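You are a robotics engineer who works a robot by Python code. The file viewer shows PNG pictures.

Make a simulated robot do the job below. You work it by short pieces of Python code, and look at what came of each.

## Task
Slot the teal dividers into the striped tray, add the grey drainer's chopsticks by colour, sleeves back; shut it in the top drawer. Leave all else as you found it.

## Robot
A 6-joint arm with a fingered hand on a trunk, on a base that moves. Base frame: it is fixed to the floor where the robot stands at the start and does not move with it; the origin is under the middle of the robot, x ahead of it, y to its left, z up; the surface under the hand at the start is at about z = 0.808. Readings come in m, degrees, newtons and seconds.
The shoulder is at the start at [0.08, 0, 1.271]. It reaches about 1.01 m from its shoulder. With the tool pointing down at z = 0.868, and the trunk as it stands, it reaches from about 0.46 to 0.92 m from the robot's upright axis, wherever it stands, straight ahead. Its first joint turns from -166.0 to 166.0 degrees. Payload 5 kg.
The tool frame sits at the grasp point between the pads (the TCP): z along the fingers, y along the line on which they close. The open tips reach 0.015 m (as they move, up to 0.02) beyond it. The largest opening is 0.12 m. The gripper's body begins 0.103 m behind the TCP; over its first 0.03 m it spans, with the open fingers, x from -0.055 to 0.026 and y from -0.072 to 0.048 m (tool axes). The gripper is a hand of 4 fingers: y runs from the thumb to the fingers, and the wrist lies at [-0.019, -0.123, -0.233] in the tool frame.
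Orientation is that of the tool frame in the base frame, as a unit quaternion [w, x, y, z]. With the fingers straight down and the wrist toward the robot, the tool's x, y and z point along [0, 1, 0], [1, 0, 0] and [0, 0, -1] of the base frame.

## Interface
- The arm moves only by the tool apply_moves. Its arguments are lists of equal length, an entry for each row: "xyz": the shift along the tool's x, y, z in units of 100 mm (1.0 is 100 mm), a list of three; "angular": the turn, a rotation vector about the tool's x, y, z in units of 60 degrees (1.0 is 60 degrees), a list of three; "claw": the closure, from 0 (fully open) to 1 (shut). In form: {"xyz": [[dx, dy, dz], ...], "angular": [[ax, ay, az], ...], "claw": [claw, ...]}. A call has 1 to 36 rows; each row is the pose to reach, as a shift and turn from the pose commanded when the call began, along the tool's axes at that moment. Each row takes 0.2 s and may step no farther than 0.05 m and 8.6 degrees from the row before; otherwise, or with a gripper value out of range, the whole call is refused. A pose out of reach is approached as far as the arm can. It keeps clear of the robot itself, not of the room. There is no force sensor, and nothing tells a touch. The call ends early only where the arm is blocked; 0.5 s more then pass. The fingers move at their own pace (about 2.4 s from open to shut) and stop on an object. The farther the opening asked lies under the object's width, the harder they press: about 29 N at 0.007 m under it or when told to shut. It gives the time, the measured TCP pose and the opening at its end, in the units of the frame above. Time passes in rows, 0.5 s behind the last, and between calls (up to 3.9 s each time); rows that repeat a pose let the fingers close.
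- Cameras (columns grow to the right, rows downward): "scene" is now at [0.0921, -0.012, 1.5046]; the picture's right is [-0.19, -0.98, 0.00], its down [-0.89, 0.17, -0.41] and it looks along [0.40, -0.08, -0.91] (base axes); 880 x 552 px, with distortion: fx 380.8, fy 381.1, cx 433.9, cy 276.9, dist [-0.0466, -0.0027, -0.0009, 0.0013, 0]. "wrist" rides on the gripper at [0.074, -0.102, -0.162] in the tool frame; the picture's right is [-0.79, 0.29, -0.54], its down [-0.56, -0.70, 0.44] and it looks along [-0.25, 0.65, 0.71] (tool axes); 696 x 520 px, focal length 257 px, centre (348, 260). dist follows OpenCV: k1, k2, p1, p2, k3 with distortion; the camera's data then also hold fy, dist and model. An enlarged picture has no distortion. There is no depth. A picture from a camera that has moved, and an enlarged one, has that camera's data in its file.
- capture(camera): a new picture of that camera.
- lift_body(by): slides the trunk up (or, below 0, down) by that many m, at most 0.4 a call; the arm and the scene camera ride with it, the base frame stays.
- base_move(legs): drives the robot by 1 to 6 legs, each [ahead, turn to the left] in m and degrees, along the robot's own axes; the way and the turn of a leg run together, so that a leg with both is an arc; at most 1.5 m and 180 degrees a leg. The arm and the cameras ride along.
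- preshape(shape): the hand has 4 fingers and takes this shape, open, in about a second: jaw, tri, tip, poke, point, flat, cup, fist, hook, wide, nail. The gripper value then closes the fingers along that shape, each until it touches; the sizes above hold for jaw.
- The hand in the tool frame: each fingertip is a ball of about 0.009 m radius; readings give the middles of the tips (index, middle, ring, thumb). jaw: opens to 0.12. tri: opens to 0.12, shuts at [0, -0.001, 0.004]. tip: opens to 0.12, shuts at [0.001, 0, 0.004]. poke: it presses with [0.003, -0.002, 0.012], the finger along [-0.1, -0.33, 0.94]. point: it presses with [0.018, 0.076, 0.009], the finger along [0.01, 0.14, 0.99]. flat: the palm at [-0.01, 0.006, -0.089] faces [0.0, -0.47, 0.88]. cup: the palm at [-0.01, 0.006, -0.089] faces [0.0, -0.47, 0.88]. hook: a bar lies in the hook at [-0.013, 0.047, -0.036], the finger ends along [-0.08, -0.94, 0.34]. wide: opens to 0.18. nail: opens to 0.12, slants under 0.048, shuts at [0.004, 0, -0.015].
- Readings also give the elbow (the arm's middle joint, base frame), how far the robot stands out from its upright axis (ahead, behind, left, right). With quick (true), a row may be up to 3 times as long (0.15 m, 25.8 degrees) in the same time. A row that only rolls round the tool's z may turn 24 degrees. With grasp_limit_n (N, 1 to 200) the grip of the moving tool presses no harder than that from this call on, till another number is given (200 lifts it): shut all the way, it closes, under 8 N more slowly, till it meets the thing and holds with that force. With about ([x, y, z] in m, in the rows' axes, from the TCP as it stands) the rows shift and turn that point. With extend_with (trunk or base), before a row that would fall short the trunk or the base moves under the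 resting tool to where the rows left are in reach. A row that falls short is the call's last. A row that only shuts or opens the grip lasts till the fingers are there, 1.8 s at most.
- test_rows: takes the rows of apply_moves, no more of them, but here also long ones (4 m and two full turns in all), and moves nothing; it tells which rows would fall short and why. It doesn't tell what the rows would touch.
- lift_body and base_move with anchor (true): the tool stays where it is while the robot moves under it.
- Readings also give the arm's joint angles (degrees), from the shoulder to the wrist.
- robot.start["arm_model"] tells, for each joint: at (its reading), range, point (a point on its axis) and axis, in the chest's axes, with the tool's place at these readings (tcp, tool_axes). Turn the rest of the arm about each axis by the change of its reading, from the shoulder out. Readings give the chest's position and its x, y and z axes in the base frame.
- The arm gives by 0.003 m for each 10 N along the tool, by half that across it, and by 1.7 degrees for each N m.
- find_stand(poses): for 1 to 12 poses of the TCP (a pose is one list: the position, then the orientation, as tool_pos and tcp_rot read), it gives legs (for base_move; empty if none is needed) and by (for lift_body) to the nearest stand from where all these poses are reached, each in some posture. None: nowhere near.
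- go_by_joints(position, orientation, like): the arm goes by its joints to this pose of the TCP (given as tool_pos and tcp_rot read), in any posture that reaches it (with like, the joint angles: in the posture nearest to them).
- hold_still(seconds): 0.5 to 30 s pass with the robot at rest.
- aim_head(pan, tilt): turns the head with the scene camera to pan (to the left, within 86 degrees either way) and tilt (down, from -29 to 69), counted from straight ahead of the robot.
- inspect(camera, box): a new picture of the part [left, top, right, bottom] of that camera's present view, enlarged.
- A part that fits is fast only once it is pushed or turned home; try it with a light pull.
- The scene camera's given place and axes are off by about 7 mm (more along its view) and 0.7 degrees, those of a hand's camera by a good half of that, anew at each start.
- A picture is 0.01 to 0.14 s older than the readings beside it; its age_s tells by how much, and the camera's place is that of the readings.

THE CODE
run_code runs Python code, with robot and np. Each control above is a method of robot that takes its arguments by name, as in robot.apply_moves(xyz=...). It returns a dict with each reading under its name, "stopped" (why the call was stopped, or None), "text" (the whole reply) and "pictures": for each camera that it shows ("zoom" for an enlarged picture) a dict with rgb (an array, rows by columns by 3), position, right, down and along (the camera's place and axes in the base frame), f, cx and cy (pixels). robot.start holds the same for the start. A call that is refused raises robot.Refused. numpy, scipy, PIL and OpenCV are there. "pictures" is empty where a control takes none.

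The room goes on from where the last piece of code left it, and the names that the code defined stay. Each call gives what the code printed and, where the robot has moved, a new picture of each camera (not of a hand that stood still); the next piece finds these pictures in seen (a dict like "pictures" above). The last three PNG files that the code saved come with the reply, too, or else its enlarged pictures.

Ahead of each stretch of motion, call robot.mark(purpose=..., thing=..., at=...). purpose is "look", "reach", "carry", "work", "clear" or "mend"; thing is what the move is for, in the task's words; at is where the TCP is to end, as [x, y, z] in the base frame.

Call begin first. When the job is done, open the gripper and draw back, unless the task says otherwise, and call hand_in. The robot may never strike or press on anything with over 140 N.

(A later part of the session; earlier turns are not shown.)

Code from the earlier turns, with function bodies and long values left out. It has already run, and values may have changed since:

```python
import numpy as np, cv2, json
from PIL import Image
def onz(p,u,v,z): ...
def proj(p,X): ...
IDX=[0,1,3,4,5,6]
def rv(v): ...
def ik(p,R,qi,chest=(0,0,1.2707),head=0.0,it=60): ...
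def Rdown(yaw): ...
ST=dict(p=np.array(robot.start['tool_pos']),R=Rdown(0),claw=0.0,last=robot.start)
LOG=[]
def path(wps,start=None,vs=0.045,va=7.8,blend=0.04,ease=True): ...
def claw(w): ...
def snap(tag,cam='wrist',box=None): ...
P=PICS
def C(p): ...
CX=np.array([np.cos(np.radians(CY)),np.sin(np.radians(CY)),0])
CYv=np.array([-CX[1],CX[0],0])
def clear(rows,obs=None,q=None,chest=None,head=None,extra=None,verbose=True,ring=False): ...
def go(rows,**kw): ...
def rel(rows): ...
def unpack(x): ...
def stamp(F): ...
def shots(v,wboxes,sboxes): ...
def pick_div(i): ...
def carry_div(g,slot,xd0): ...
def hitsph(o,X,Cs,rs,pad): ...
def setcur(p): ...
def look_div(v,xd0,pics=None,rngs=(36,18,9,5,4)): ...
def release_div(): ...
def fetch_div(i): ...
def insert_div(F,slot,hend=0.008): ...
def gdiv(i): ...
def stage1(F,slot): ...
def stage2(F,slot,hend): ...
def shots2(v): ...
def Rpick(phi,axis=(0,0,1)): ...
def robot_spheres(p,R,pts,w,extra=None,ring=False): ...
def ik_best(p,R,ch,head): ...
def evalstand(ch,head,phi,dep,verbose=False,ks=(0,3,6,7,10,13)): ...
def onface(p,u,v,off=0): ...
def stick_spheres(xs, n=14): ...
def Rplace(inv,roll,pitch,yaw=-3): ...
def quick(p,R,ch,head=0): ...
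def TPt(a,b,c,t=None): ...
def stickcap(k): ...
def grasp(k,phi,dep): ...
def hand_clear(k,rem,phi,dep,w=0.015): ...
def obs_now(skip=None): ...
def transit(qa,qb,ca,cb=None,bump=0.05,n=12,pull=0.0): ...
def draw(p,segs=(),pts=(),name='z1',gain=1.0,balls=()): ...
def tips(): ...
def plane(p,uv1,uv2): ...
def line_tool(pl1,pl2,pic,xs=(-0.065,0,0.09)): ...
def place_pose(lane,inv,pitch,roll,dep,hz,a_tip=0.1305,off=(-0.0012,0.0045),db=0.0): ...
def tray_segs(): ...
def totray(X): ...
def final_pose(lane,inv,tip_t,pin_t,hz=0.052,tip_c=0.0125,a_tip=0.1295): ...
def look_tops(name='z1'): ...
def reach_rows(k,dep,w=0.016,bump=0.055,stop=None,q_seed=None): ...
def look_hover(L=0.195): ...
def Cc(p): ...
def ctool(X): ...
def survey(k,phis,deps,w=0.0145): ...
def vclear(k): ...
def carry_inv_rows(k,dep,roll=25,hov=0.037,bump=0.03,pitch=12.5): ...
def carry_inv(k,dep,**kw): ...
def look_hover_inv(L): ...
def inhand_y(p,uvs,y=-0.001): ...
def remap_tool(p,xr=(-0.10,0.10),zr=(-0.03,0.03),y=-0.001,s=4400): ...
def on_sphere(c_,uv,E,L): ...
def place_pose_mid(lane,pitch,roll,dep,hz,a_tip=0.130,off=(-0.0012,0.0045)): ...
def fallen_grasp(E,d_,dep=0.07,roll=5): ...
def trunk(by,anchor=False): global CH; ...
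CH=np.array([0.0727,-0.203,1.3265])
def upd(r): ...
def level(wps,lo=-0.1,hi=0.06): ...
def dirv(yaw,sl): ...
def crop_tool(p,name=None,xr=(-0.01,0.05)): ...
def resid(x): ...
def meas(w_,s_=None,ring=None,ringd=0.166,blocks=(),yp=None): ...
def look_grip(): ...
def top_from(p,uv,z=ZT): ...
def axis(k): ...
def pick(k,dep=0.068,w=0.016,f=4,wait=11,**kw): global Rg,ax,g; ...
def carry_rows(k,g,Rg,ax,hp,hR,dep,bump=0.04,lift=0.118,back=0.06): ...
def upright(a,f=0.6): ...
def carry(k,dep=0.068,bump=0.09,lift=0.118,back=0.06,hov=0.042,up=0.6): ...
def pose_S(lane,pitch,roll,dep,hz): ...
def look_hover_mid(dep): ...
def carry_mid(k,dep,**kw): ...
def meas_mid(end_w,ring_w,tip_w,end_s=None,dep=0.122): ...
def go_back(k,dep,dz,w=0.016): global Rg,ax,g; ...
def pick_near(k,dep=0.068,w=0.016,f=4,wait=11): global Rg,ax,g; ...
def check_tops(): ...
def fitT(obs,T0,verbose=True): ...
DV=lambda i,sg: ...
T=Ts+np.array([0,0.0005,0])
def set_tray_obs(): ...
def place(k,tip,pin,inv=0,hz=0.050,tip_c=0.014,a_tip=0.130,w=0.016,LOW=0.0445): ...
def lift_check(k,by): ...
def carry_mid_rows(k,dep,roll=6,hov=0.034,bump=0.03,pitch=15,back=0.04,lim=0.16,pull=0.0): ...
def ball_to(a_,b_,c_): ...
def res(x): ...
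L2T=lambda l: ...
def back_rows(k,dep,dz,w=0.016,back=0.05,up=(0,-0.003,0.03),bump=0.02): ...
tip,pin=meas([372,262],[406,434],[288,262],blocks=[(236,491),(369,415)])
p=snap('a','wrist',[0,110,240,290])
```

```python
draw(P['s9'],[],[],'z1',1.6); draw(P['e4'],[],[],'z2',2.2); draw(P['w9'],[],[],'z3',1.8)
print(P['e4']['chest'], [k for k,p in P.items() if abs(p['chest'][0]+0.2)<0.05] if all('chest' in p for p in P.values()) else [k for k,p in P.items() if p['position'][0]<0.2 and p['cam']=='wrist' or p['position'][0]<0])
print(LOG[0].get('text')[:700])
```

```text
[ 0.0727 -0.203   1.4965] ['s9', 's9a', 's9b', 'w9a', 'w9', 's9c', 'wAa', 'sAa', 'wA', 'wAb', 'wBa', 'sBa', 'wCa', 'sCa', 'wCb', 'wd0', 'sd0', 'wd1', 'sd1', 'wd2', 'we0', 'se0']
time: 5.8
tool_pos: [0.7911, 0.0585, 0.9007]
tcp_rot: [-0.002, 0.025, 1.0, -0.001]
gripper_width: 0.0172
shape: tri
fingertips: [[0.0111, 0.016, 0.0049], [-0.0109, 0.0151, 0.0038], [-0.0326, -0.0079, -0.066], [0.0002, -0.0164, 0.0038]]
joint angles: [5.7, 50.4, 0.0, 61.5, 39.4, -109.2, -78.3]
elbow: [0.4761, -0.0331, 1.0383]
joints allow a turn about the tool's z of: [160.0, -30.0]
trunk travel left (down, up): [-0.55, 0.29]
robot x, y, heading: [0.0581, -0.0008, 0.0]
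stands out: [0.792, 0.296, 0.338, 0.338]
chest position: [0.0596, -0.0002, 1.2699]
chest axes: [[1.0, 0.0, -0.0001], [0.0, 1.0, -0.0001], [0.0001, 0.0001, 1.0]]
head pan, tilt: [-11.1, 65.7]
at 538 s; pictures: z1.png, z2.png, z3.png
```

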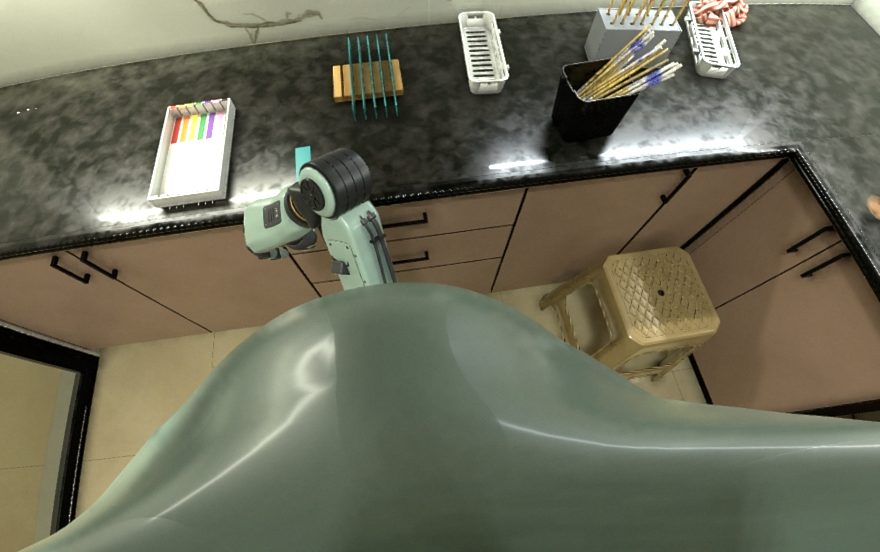

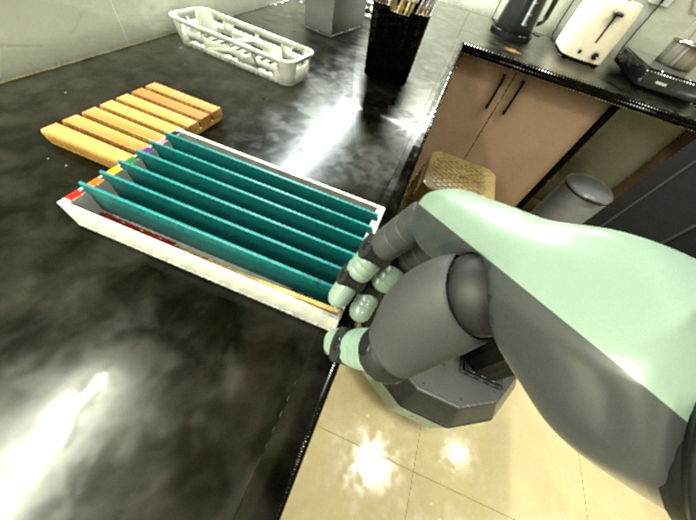

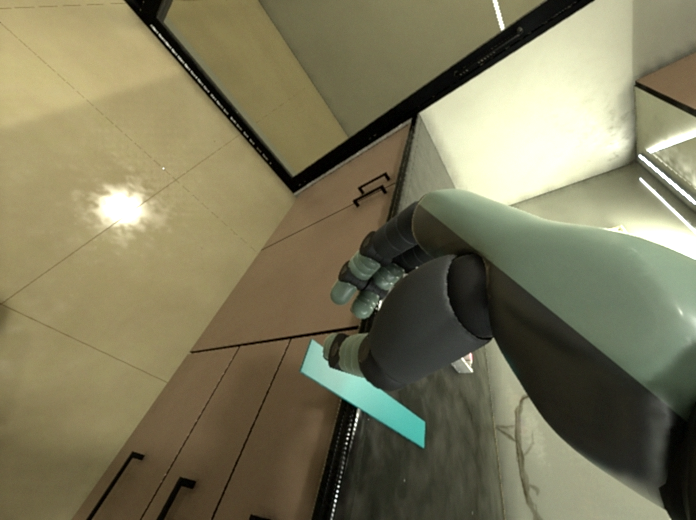

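```python
def crop(tag,b,name,gain=2.5,s=4):
    im=np.clip(255*(P[tag]['rgb'][b[1]:b[3],b[0]:b[2]]/255.)**(1/gain),0,255).astype(np.uint8)
    Image.fromarray(im).resize(((b[2]-b[0])*s,(b[3]-b[1])*s),Image.BICUBIC).save(name+'.png')
crop('e4',[340,300,560,450],'z1',2.0); crop('rw2',[380,300,696,520],'z2',2.0,3)
draw(P['wA'],[],[],'z3',1.8)
print(P['rw2']['chest'],P['wA']['chest'])
```

```text
[ 0.0727 -0.203   1.4965] [-0.1978  0.0015  1.27  ]
at 538 s; pictures: z1.png, z2.png, z3.png
```

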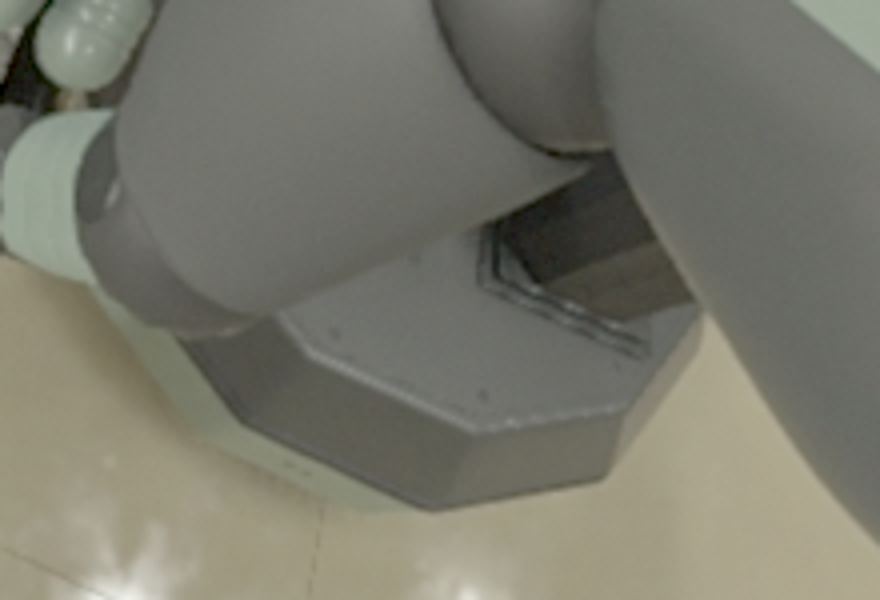

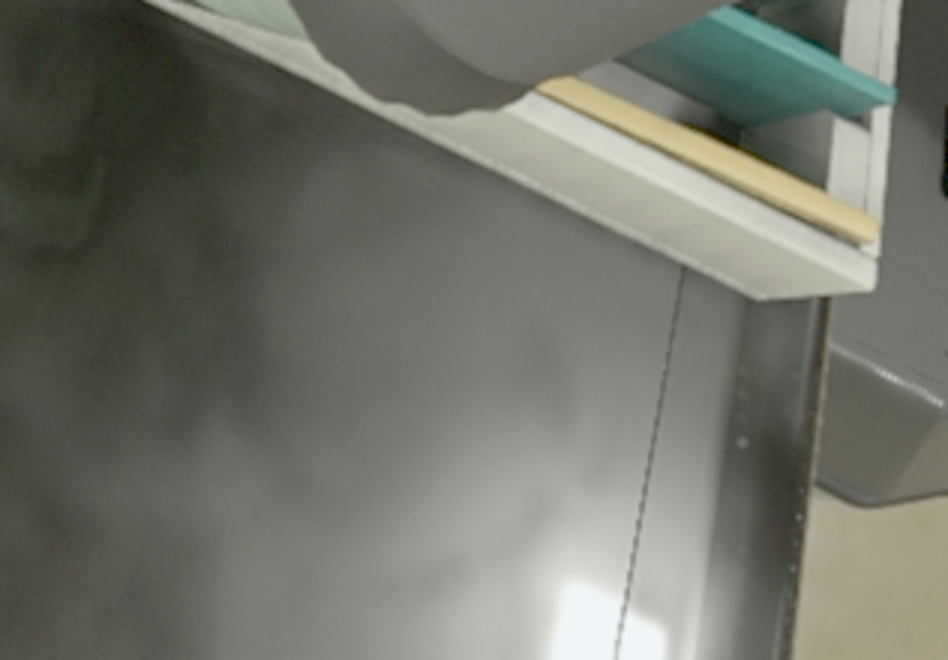

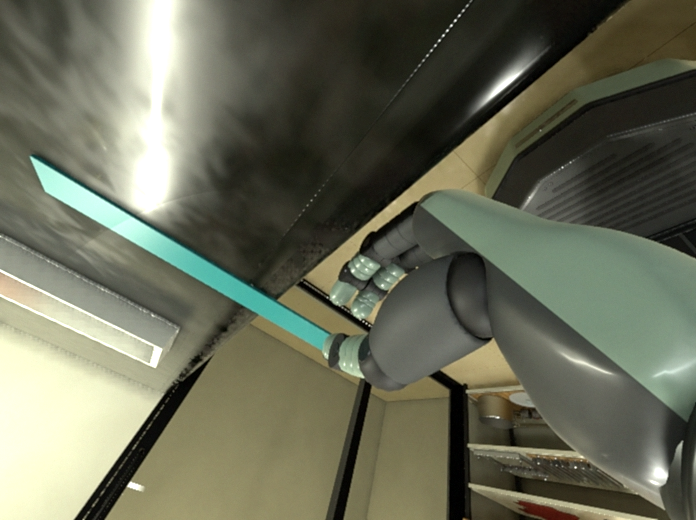

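```python
c=C(P['e4']); Rb=rv([0,0,np.radians(-3.3)])
pts_=[(275,318),(310,350),(472,428),(622,408),(700,310),(538,283),(645,325),(503,240)]
for z in (0.2,0.26,0.32,0.38,0.44):
    o=[]
    for u,v in pts_:
        X=onz(c,340+u/4,300+v/4,z); o.append((Rb.T@(X-CH))[:2])
    o=np.array(o); print(z,o.round(3).tolist(),np.linalg.norm(o[:5],axis=1).round(3))
```

```text
0.2 [[0.076, 0.208], [0.043, 0.219], [-0.093, 0.221], [-0.213, 0.155], [-0.279, 0.045], [-0.135, 0.085], [-0.23, 0.08], [-0.101, 0.062]] [0.221 0.223 0.239 0.263 0.283]
0.26 [[0.094, 0.227], [0.064, 0.238], [-0.063, 0.239], [-0.174, 0.178], [-0.236, 0.076], [-0.102, 0.113], [-0.19, 0.108], [-0.07, 0.091]] [0.246 0.246 0.247 0.249 0.248]
0.32 [[0.112, 0.246], [0.084, 0.256], [-0.032, 0.257], [-0.135, 0.201], [-0.192, 0.107], [-0.069, 0.141], [-0.151, 0.136], [-0.04, 0.121]] [0.271 0.27  0.259 0.242 0.22 ]
0.38 [[0.131, 0.266], [0.105, 0.275], [-0.002, 0.276], [-0.097, 0.224], [-0.149, 0.137], [-0.036, 0.169], [-0.111, 0.165], [-0.009, 0.15]] [0.296 0.294 0.276 0.244 0.203]
0.44 [[0.149, 0.285], [0.126, 0.293], [0.028, 0.294], [-0.058, 0.247], [-0.106, 0.168], [-0.003, 0.197], [-0.071, 0.193], [0.022, 0.18]] [0.322 0.319 0.295 0.254 0.199]
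at 538 s; pictures: none, as the robot has not moved
```

```python
YAWC=-2.7
def Rhandle(th,yaw=YAWC):
    th=np.radians(th); f=np.array([np.cos(np.radians(yaw)),np.sin(np.radians(yaw)),0]); u=np.array([0,0,1.])
    z=f*np.sin(th)-u*np.cos(th); y=-f*np.cos(th)-u*np.sin(th); return np.stack([np.cross(y,z),y,z],1)
print(CX,CYv)
HB=np.array([0.392,-0.031,0.72])
def stand(back,z): return np.array([0.0727-back*np.cos(np.radians(3.3)),-0.203+back*np.sin(np.radians(3.3)),z])
Rt=rv(np.array([np.cos(T[2]),np.sin(T[2]),0])*np.radians(8))@Rdown(90+np.degrees(T[2])); print(Rt.round(2))
for back in (0.16,0.2,0.24):
  for z in (1.3265,1.42):
    ch=stand(back,z)
    for th in (50,60,70):
        q=np.array([-20,20,0,90,0,-70,-150.]); out=[]
        for D in np.linspace(0,0.42,15):
            q,e,pts=ik(HB-CX*D,Rhandle(th),q,ch,-3.3); el=Rb.T@(pts[2]-ch)
            if np.isclose(D,0) or np.isclose(D,0.21) or np.isclose(D,0.36) or np.isclose(D,0.42): out.append((q[IDX].round().astype(int).tolist(),round(e,3),el[:2].round(2).tolist()))
        print(back,z,th,out)
    q=np.array([-20,40,0,70,30,-90,-60.]); out=[]
    for X in (TPt(0,-0.03,0.03),TPt(0,-0.03,0.06)-CX*0.17,TPt(0,-0.03,0.06)-CX*0.34,TPt(0,-0.03,-0.15)-CX*0.34):
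        q,e,pts=ik(X,Rt,q,ch,-3.3); out.append((q[IDX].round().astype(int).tolist(),round(e,3),(Rb.T@(pts[2]-ch))[:2].round(2).tolist(),pts[2][2].round(2)))
    print('   tray',out)
```

```text
[ 0.9989 -0.0471  0.    ] [0.0471 0.9989 0.    ]
[[-1.    0.03  0.  ]
 [ 0.03  0.99  0.14]
 [ 0.    0.14 -0.99]]
0.16 1.3265 50 [([-36, -3, 107, -7, -94, -146], np.float64(0.0), [0.09, 0.01]), ([-69, -22, 124, -12, -96, -113], np.float64(0.0), [0.04, -0.11]), ([-109, -23, 124, -13, -105, -74], np.float64(0.0), [0.12, -0.12]), ([-123, -19, 122, -12, -109, -61], np.float64(0.0), [0.13, -0.08])]
0.16 1.3265 60 [([-40, -8, 109, -14, -83, -141], np.float64(0.0), [0.07, -0.01]), ([-79, -24, 121, -23, -92, -103], np.float64(0.0), [0.06, -0.13]), ([-119, -21, 119, -21, -108, -67], np.float64(0.0), [0.13, -0.1]), ([-130, -16, 116, -19, -113, -56], np.float64(0.0), [0.13, -0.06])]
0.16 1.3265 70 [([-44, -12, 107, -23, -72, -134], np.float64(0.0), [0.05, -0.03]), ([-89, -25, 117, -33, -91, -92], np.float64(0.0), [0.08, -0.14]), ([-126, -18, 113, -29, -112, -61], np.float64(0.0), [0.13, -0.07]), ([-136, -13, 108, -26, -115, -53], np.float64(0.019), [0.12, -0.04])]
   tray [([-12, 36, 66, 44, -91, -74], np.float64(0.0), [0.34, 0.06], np.float64(1.02)), ([-17, 14, 107, 44, -102, -58], np.float64(0.0), [0.21, 0.04], np.float64(0.94)), ([-27, -7, 133, 41, -100, -49], np.float64(0.0), [0.07, -0.01], np.float64(0.92)), ([-27, -13, 101, 43, -71, -73], np.float64(0.0), [0.03, -0.02], np.float64(0.92))]
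0.16 1.42 50 [([-36, -3, 91, -8, -78, -144], np.float64(0.0), [0.09, 0.01]), ([-69, -22, 108, -12, -81, -110], np.float64(0.0), [0.04, -0.11]), ([-109, -22, 108, -12, -90, -71], np.float64(0.0), [0.12, -0.11]), ([-123, -19, 106, -11, -94, -58], np.float64(0.0), [0.13, -0.08])]
0.16 1.42 60 [([-40, -7, 92, -16, -68, -137], np.float64(0.0), [0.07, -0.01]), ([-79, -23, 105, -23, -78, -97], np.float64(0.0), [0.06, -0.12]), ([-119, -20, 102, -20, -94, -61], np.float64(0.0), [0.13, -0.09]), ([-130, -15, 99, -18, -99, -51], np.float64(0.0), [0.12, -0.05])]
0.16 1.42 70 [([-44, -10, 90, -26, -58, -126], np.float64(0.0), [0.06, -0.02]), ([-90, -22, 99, -34, -79, -84], np.float64(0.0), [0.08, -0.12]), ([-126, -16, 95, -27, -99, -54], np.float64(0.0), [0.12, -0.06]), ([-136, -11, 91, -23, -103, -46], np.float64(0.0), [0.11, -0.03])]
   tray [([-12, 37, 49, 45, -79, -85], np.float64(0.0), [0.35, 0.06], np.float64(1.12)), ([-17, 10, 96, 43, -91, -68], np.float64(0.0), [0.18, 0.03], np.float64(1.03)), ([-27, -12, 120, 40, -86, -60], np.float64(0.0), [0.04, -0.02], np.float64(1.01)), ([-27, -9, 82, 48, -60, -85], np.float64(0.0), [0.06, -0.01], np.float64(1.01))]
0.2 1.3265 50 [([-32, 2, 102, -7, -93, -149], np.float64(0.0), [0.12, 0.03]), ([-60, -20, 122, -11, -95, -122], np.float64(0.0), [0.03, -0.09]), ([-99, -25, 125, -13, -102, -85], np.float64(0.0), [0.1, -0.13]), ([-114, -22, 124, -12, -106, -70], np.float64(0.0), [0.13, -0.11])]
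0.2 1.3265 60 [([-36, -3, 104, -13, -82, -145], np.float64(0.0), [0.09, 0.01]), ([-69, -23, 120, -21, -89, -113], np.float64(0.0), [0.04, -0.11]), ([-109, -23, 121, -22, -104, -76], np.float64(0.0), [0.12, -0.12]), ([-123, -19, 118, -21, -110, -63], np.float64(0.0), [0.13, -0.08])]
0.2 1.3265 70 [([-40, -8, 104, -21, -71, -139], np.float64(0.0), [0.07, -0.01]), ([-79, -24, 117, -32, -86, -102], np.float64(0.0), [0.05, -0.13]), ([-118, -21, 115, -30, -108, -68], np.float64(0.0), [0.13, -0.1]), ([-130, -16, 111, -28, -114, -58], np.float64(0.0), [0.13, -0.06])]
   tray [([-12, 43, 53, 44, -87, -79], np.float64(0.0), [0.38, 0.06], np.float64(1.06)), ([-16, 19, 100, 44, -101, -60], np.float64(0.0), [0.24, 0.04], np.float64(0.95)), ([-23, -2, 128, 42, -101, -51], np.float64(0.0), [0.1, 0.01], np.float64(0.92)), ([-23, -8, 97, 43, -74, -75], np.float64(0.0), [0.06, -0.01], np.float64(0.92))]
0.2 1.42 50 [([-32, 2, 86, -7, -77, -147], np.float64(0.0), [0.12, 0.03]), ([-60, -19, 106, -11, -80, -119], np.float64(0.0), [0.03, -0.09]), ([-99, -24, 109, -13, -87, -81], np.float64(0.0), [0.1, -0.13]), ([-114, -21, 107, -12, -91, -66], np.float64(0.0), [0.13, -0.1])]
0.2 1.42 60 [([-36, -3, 87, -14, -66, -141], np.float64(0.0), [0.1, 0.01]), ([-69, -21, 104, -22, -75, -107], np.float64(0.0), [0.04, -0.1]), ([-109, -22, 104, -22, -90, -70], np.float64(0.0), [0.12, -0.11]), ([-123, -18, 101, -19, -96, -58], np.float64(0.0), [0.13, -0.08])]
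0.2 1.42 70 [([-40, -6, 86, -24, -56, -132], np.float64(0.0), [0.08, -0.0]), ([-79, -22, 99, -34, -73, -93], np.float64(0.0), [0.06, -0.11]), ([-118, -19, 97, -29, -94, -61], np.float64(0.0), [0.12, -0.08]), ([-130, -14, 94, -25, -100, -51], np.float64(0.0), [0.12, -0.05])]
   tray [([-12, 49, 25, 47, -72, -94], np.float64(0.0), [0.41, 0.07], np.float64(1.18)), ([-16, 15, 89, 43, -90, -70], np.float64(0.0), [0.22, 0.04], np.float64(1.04)), ([-23, -7, 116, 41, -89, -62], np.float64(0.0), [0.07, -0.01], np.float64(1.01)), ([-23, -4, 77, 48, -63, -88], np.float64(0.0), [0.09, 0.0], np.float64(1.01))]
0.24 1.3265 50 [([-29, 6, 96, -6, -91, -152], np.float64(0.0), [0.15, 0.04]), ([-52, -17, 120, -10, -95, -130], np.float64(0.0), [0.03, -0.06]), ([-87, -25, 125, -13, -99, -95], np.float64(0.0), [0.07, -0.14]), ([-104, -24, 125, -13, -103, -79], np.float64(0.0), [0.11, -0.13])]
0.24 1.3265 60 [([-32, 1, 99, -12, -81, -148], np.float64(0.0), [0.12, 0.03]), ([-60, -20, 119, -20, -87, -121], np.float64(0.0), [0.03, -0.09]), ([-99, -25, 122, -23, -100, -85], np.float64(0.0), [0.1, -0.13]), ([-114, -22, 120, -22, -106, -71], np.float64(0.0), [0.13, -0.11])]
0.24 1.3265 70 [([-35, -3, 99, -19, -69, -143], np.float64(0.0), [0.09, 0.01]), ([-68, -23, 116, -31, -81, -111], np.float64(0.0), [0.04, -0.11]), ([-108, -23, 116, -32, -102, -76], np.float64(0.0), [0.12, -0.12]), ([-122, -20, 114, -30, -110, -65], np.float64(0.0), [0.13, -0.09])]
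   tray [([-11, 54, 31, 45, -80, -87], np.float64(0.0), [0.43, 0.07], np.float64(1.12)), ([-14, 24, 92, 44, -100, -63], np.float64(0.0), [0.27, 0.05], np.float64(0.97)), ([-21, 3, 122, 43, -102, -53], np.float64(0.0), [0.13, 0.02], np.float64(0.92)), ([-21, -3, 91, 44, -76, -77], np.float64(0.0), [0.1, 0.01], np.float64(0.92))]
0.24 1.42 50 [([-29, 7, 80, -6, -76, -150], np.float64(0.0), [0.16, 0.04]), ([-52, -16, 104, -10, -79, -127], np.float64(0.0), [0.03, -0.06]), ([-87, -24, 109, -13, -84, -92], np.float64(0.0), [0.07, -0.13]), ([-104, -23, 108, -13, -88, -76], np.float64(0.0), [0.11, -0.12])]
0.24 1.42 60 [([-32, 2, 82, -13, -65, -145], np.float64(0.0), [0.13, 0.03]), ([-60, -19, 102, -21, -72, -116], np.float64(0.0), [0.03, -0.08]), ([-99, -23, 105, -23, -86, -79], np.float64(0.0), [0.1, -0.12]), ([-114, -21, 103, -21, -92, -65], np.float64(0.0), [0.12, -0.1])]
0.24 1.42 70 [([-35, -1, 81, -23, -54, -136], np.float64(0.0), [0.1, 0.02]), ([-68, -20, 98, -33, -68, -102], np.float64(0.0), [0.04, -0.1]), ([-108, -21, 98, -31, -89, -68], np.float64(0.0), [0.11, -0.1]), ([-122, -17, 96, -28, -97, -57], np.float64(0.0), [0.13, -0.07])]
   tray [([-11, 61, 2, 48, -64, -103], np.float64(0.032), [0.45, 0.07], np.float64(1.26)), ([-9, 124, 2, 129, -85, -172], np.float64(1.348), [0.39, 0.05], np.float64(1.68)), ([-7, 124, 2, 64, -98, -172], np.float64(1.122), [0.39, 0.04], np.float64(1.68)), ([-9, 124, 2, 126, -75, -172], np.float64(1.547), [0.39, 0.05], np.float64(1.68))]
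at 538 s; pictures: none, as the robot has not moved
```

```python
c=C(P['e4'])
for z in (0.3,0.5,0.7): print(z,onz(c,588,190,z).round(2))
crop('rw2',[440,130,696,330],'z1',1.8,3)
crop('e4',[440,100,696,300],'z2',1.8,3)
for t in ('s9a','s9b','s9c','w9a'): print(t,P[t]['f'],P[t]['rgb'].shape)
Image.fromarray(np.vstack([np.clip(255*(P[t]['rgb']/255.)**0.6,0,255).astype(np.uint8)[:550,:880] for t in ('s9a','s9b','s9c') if P[t]['rgb'].shape[1]>=880])).save('z3.png')
```

```text
0.3 [-0.66 -1.38  0.3 ]
0.5 [-0.37 -0.94  0.5 ]
0.7 [-0.08 -0.51  0.7 ]
s9a 1481.2 (548, 880, 3)
s9b 1179.0 (548, 880, 3)
s9c 1273.2 (548, 880, 3)
w9a 596.5 (520, 696, 3)
at 538 s; pictures: z1.png, z2.png, z3.png
```

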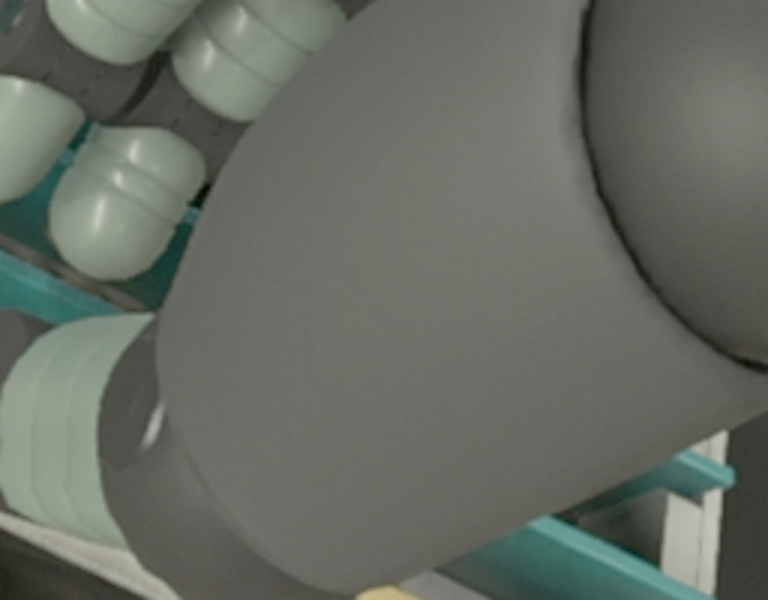

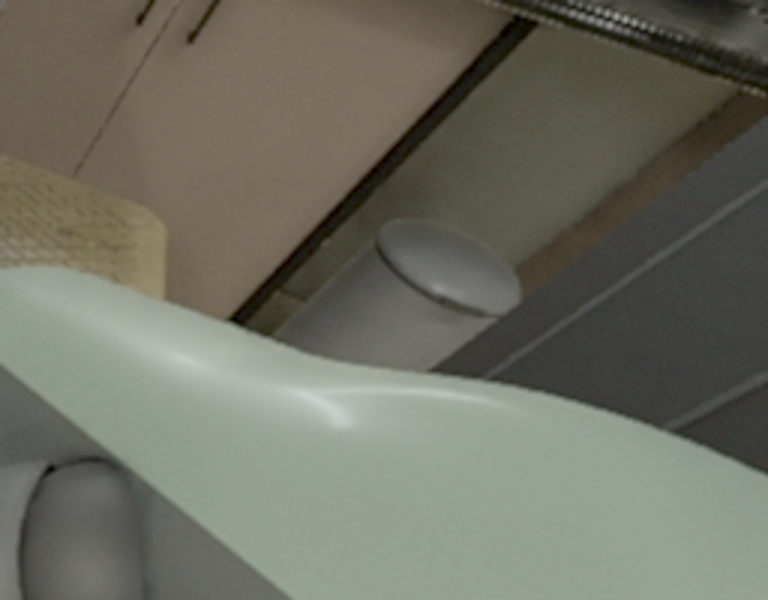

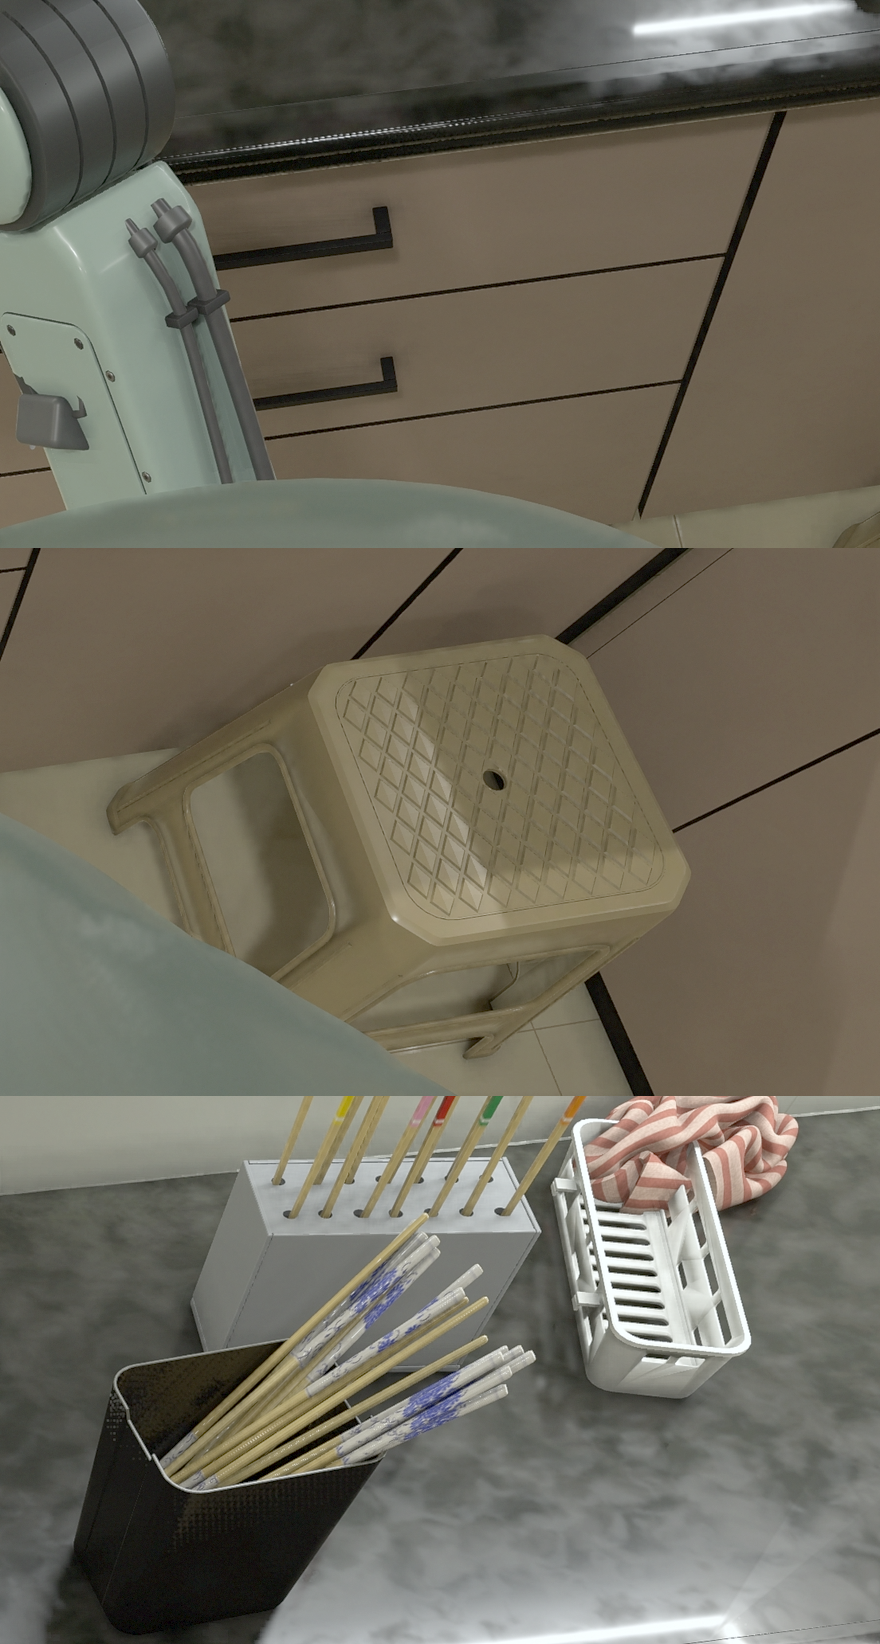

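```python
Rh=Rhandle(60)
p1=ST['p']+[0,0.002,0.028]; p2=np.array([0.665,0.175,0.945])
rows=path([(p1,None,None,0.025),(p2,Rh,claw(0.028))],vs=0.04,va=7.6)
e,b,qs=clear(rows); print(qs[::3].round()); t_=robot.test_rows(**rel(rows))['text']; print(t_)
cam=p2+Rh@[0.074,-0.102,-0.162]; print(cam,totray(cam))
```

```text
n 17 ikerr 0.0 limit margin 4.5 qend [ -51.   33.    0.   92.  -19. -109. -138.] maxstep 6.3 {'counter': (0.0496, 0, 0), 'tray': (0.0111, 0, 0)}
[[ -29.   22.    0.  100.   27.  -92.  -59.]
 [ -32.   26.    0.  100.   23. -100.  -66.]
 [ -37.   30.    0.   96.   14. -106.  -83.]
 [ -42.   33.    0.   94.    3. -110. -101.]
 [ -47.   34.    0.   92.   -8. -111. -120.]
 [ -51.   33.    0.   92.  -18. -109. -137.]]
every row is in reach
fingertips at the last pose, as now bent (base frame): [[0.658, 0.166, 0.927], [0.659, 0.188, 0.927], [0.611, 0.212, 0.984], [0.675, 0.176, 0.959]]
[0.5723 0.1053 1.1143] [-0.009   0.0221  0.3054]
at 538 s; pictures: scene, wrist
```

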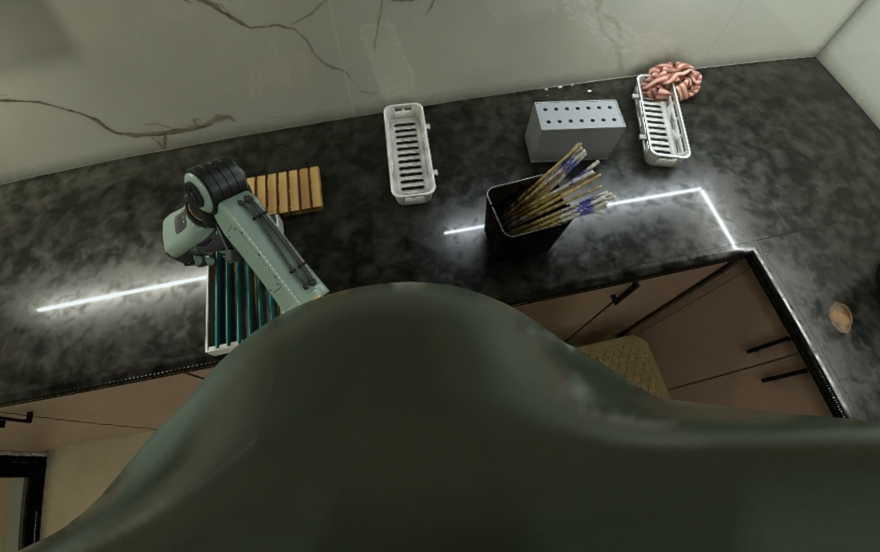

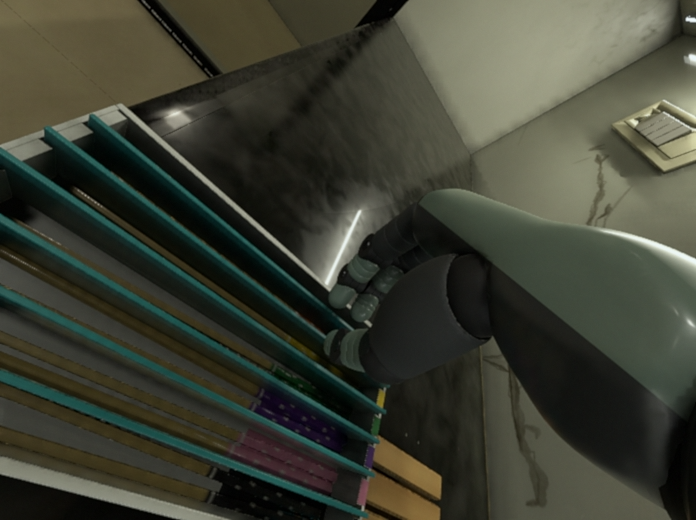

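```python
p2=np.array([0.655,0.175,0.93])
rows=path([(p1,None,None,0.025),(p2,Rh,claw(0.028))],vs=0.04,va=7.6)
robot.mark(purpose='clear',thing='filled tray',at=p2.tolist())
r=go(rows)
p=snap('top'); draw(p,tray_segs(),[],'z1',1.8)
uv=proj(C(p),np.array([TPt(a,b,0.03) for a in (-0.15,0.15) for b in (-0.085,0.085)])); print(uv.round())
lo=uv.min(0);hi=uv.max(0); c_=(lo+hi)/2; h_=max((hi-lo)[0]/696,(hi-lo)[1]/520)*np.array([348,260])
p=snap('topz','wrist',[*(c_-h_),*(c_+h_)]); 
Image.fromarray(np.clip(255*(p['rgb']/255.)**0.55,0,255).astype(np.uint8)).resize((1392,1040),Image.BICUBIC).save('z2.png')
```

```text
n 17 ikerr 0.0 limit margin 5.4 qend [ -52.   31.    0.   93.  -19. -108. -137.] maxstep 6.2 {'counter': (0.0496, 0, 0), 'tray': (0.0111, 0, 0)}
t 541.2 pos [0.6517, 0.1775, 0.9308] dpos mm [-3.3  2.5  0.8] drot [ 0.17  0.04 -0.2 ] w 0.0283 q [-51.9, 30.9, 0.0, 92.5, -18.6, -107.6, -136.6] chest [0.0721, -0.2043, 1.3277] stop None
[[ 322. -118.]
 [ 492.   69.]
 [ 150.  235.]
 [ 296.  318.]]
Traceback (most recent call last):
  File "code224", line 8, in <module>
    p=snap('topz','wrist',[*(c_-h_),*(c_+h_)]);
  File "code7", line 6, in snap
    p=robot.capture(camera=cam)['pictures'][cam] if box is None else robot.inspect(camera=cam,box=[int(b) for b in box])['pictures']['zoom']
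                                                                     ~~~~~~~~~~~~~^^^^^^^^^^^^^^^^^^^^^^^^^^^^^^^^^^^^^^
Refused: -118 is not a number from 0 to 520
at 541 s; pictures: scene, wrist, z1.png
```

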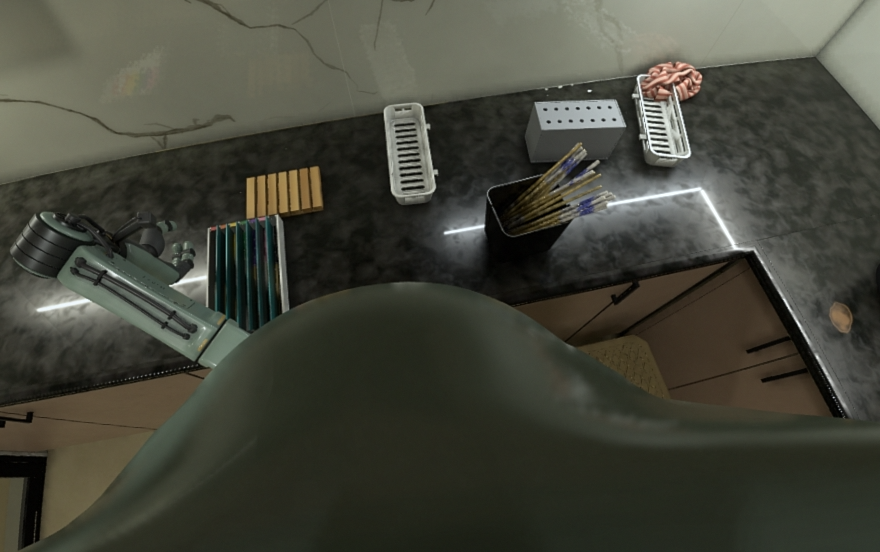

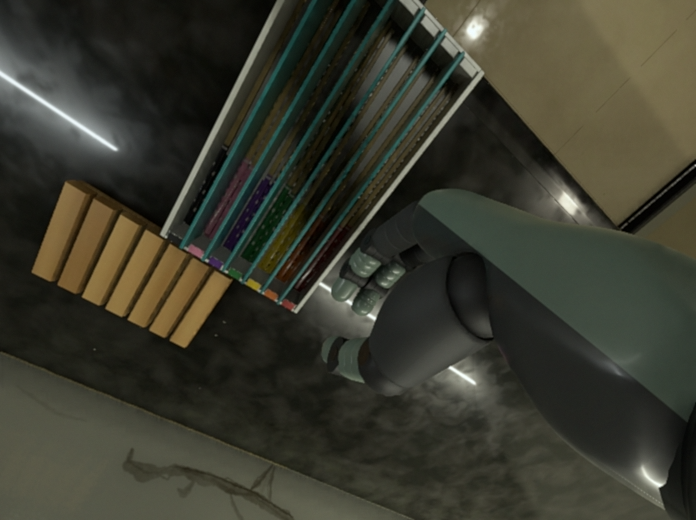

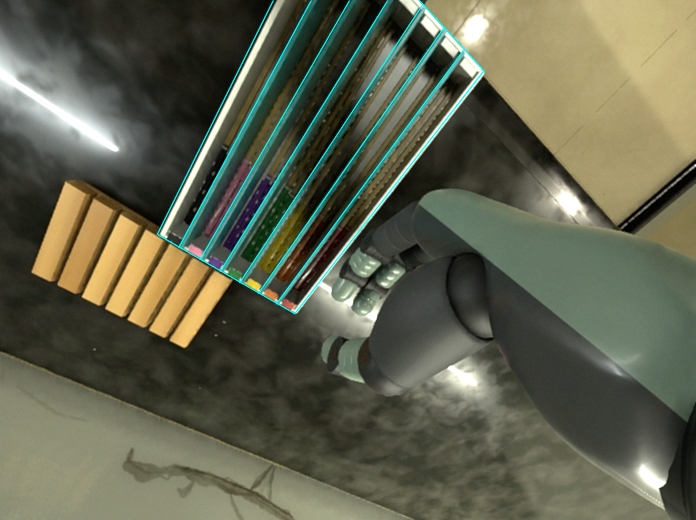

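```python
def gam(p,name,g=0.55,s=1):
    im=Image.fromarray(np.clip(255*(p['rgb']/255.)**g,0,255).astype(np.uint8))
    (im if s==1 else im.resize((int(im.width*s),int(im.height*s)),Image.BICUBIC)).save(name+'.png')
gam(snap('topa','wrist',[150,140,380,315]),'z1',0.55,1.5)
gam(snap('topb','wrist',[240,0,490,190]),'z2',0.55,1.5)
```

```text
at 541 s; pictures: z1.png, z2.png
```

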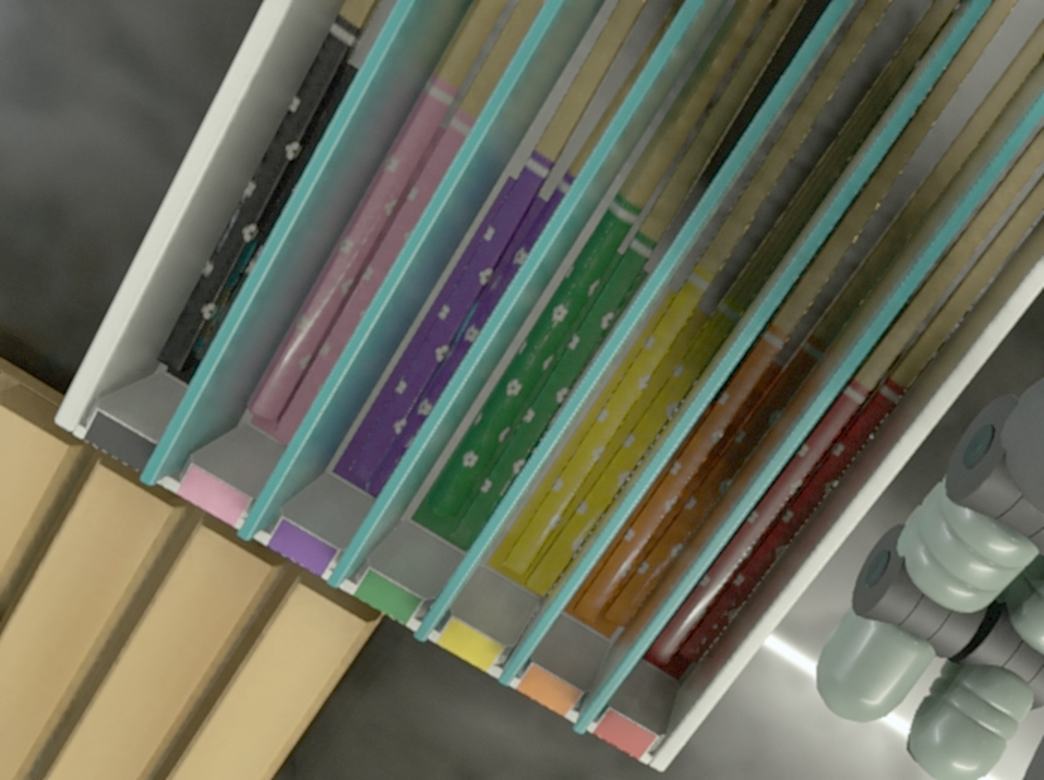

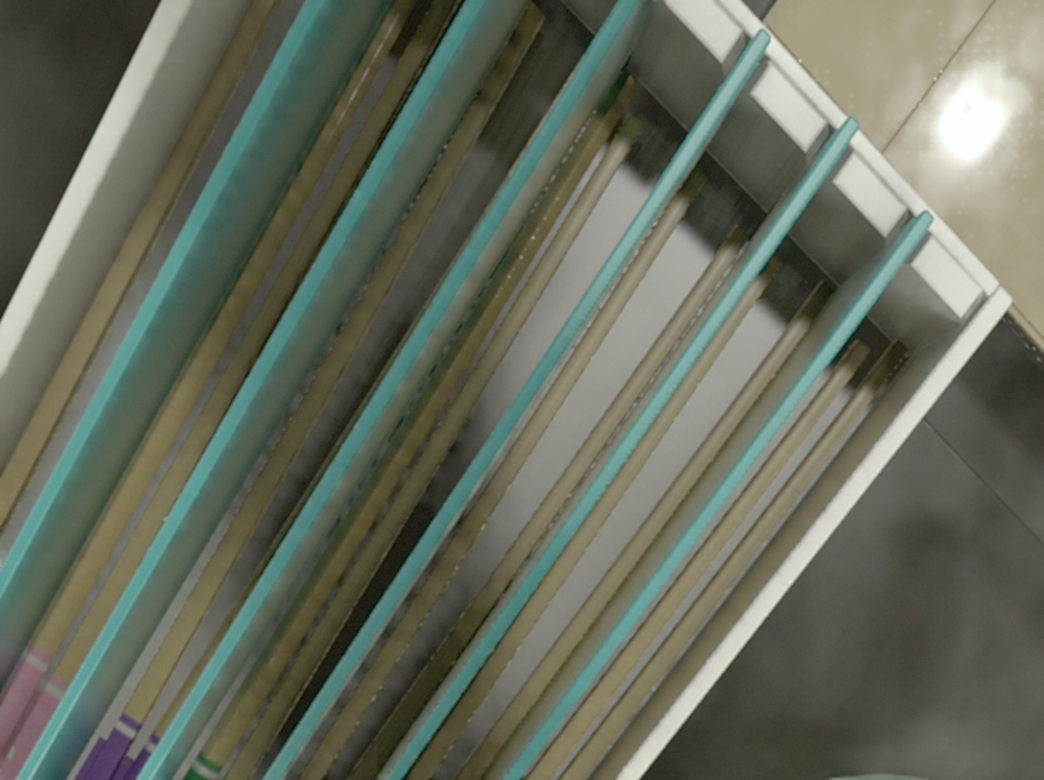

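```python
robot.mark(purpose='reach',thing='handle of the top drawer',at=[0.392,-0.031,0.72])
cp_,cR_=ST['p'].copy(),ST['R'].copy(); CH0=CH.copy(); H0=ST['head']; print(H0)
r=robot.base_move(legs=[[-0.2,0]]); print(r['text'])
```

```text
-3.353675632745811
time: 543.0
tool_pos: [0.4539, 0.1884, 0.9296]
tcp_rot: [0.345, -0.596, 0.629, -0.36]
gripper_width: 0.0283
shape: tri
fingertips: [[0.0109, 0.0228, 0.0045], [-0.0123, 0.0223, 0.0051], [-0.0335, -0.0079, -0.0661], [0.0003, -0.0241, 0.0029]]
joint angles: [-51.9, 30.9, 0.0, 92.5, -18.6, -107.6, -136.5]
elbow: [0.1131, -0.0172, 0.999]
trunk travel left (down, up): [-0.607, 0.233]
robot x, y, heading: [-0.1338, -0.1908, -3.3]
stands out: [0.589, 0.296, 0.487, 0.338]
chest position: [-0.1255, -0.1923, 1.3279]
chest axes: [[0.9983, -0.0576, -0.0014], [0.0576, 0.9983, -0.0001], [0.0014, 0.0001, 1.0]]
head pan, tilt: [-11.1, 65.7]
at 543 s; pictures: scene, wrist
```

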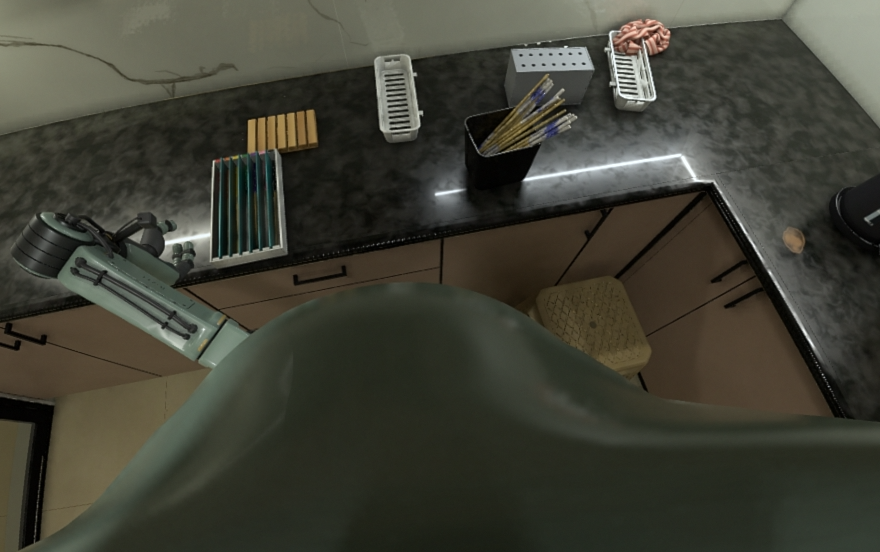

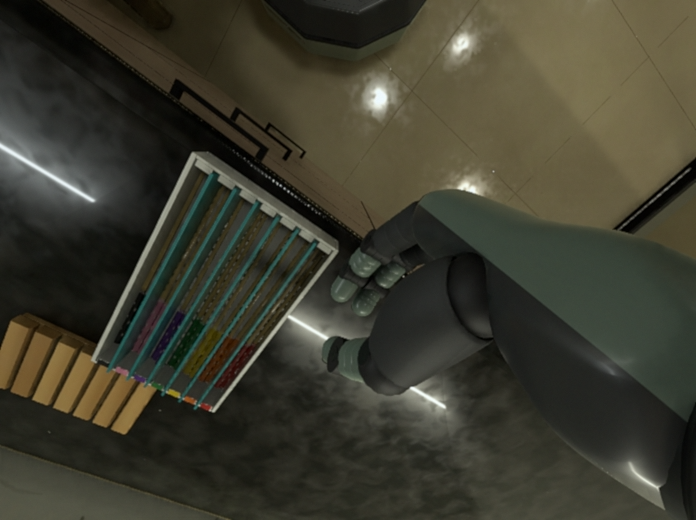

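```python
CH=np.array([-0.1253,-0.1912,1.3265]); upd(r); LOG.append({k:v for k,v in r.items() if k!='pictures'})
ST['p']=cp_+(CH-CH0); ST['R']=cR_; print(ST['p'],ST['mp'],ST['head'])
gam(snap('h1w','wrist',[155,65,295,170]),'z1',0.5,1.5)
gam(snap('h1s','scene',[275,245,365,301]),'z2',0.5,1.2)
p=snap('h1f'); draw(p,tray_segs(),[],'z3',1.8)
```

```text
[0.457  0.1868 0.93  ] [0.4539 0.1884 0.9296] -3.302195691366248
at 543 s; pictures: z1.png, z2.png, z3.png
```

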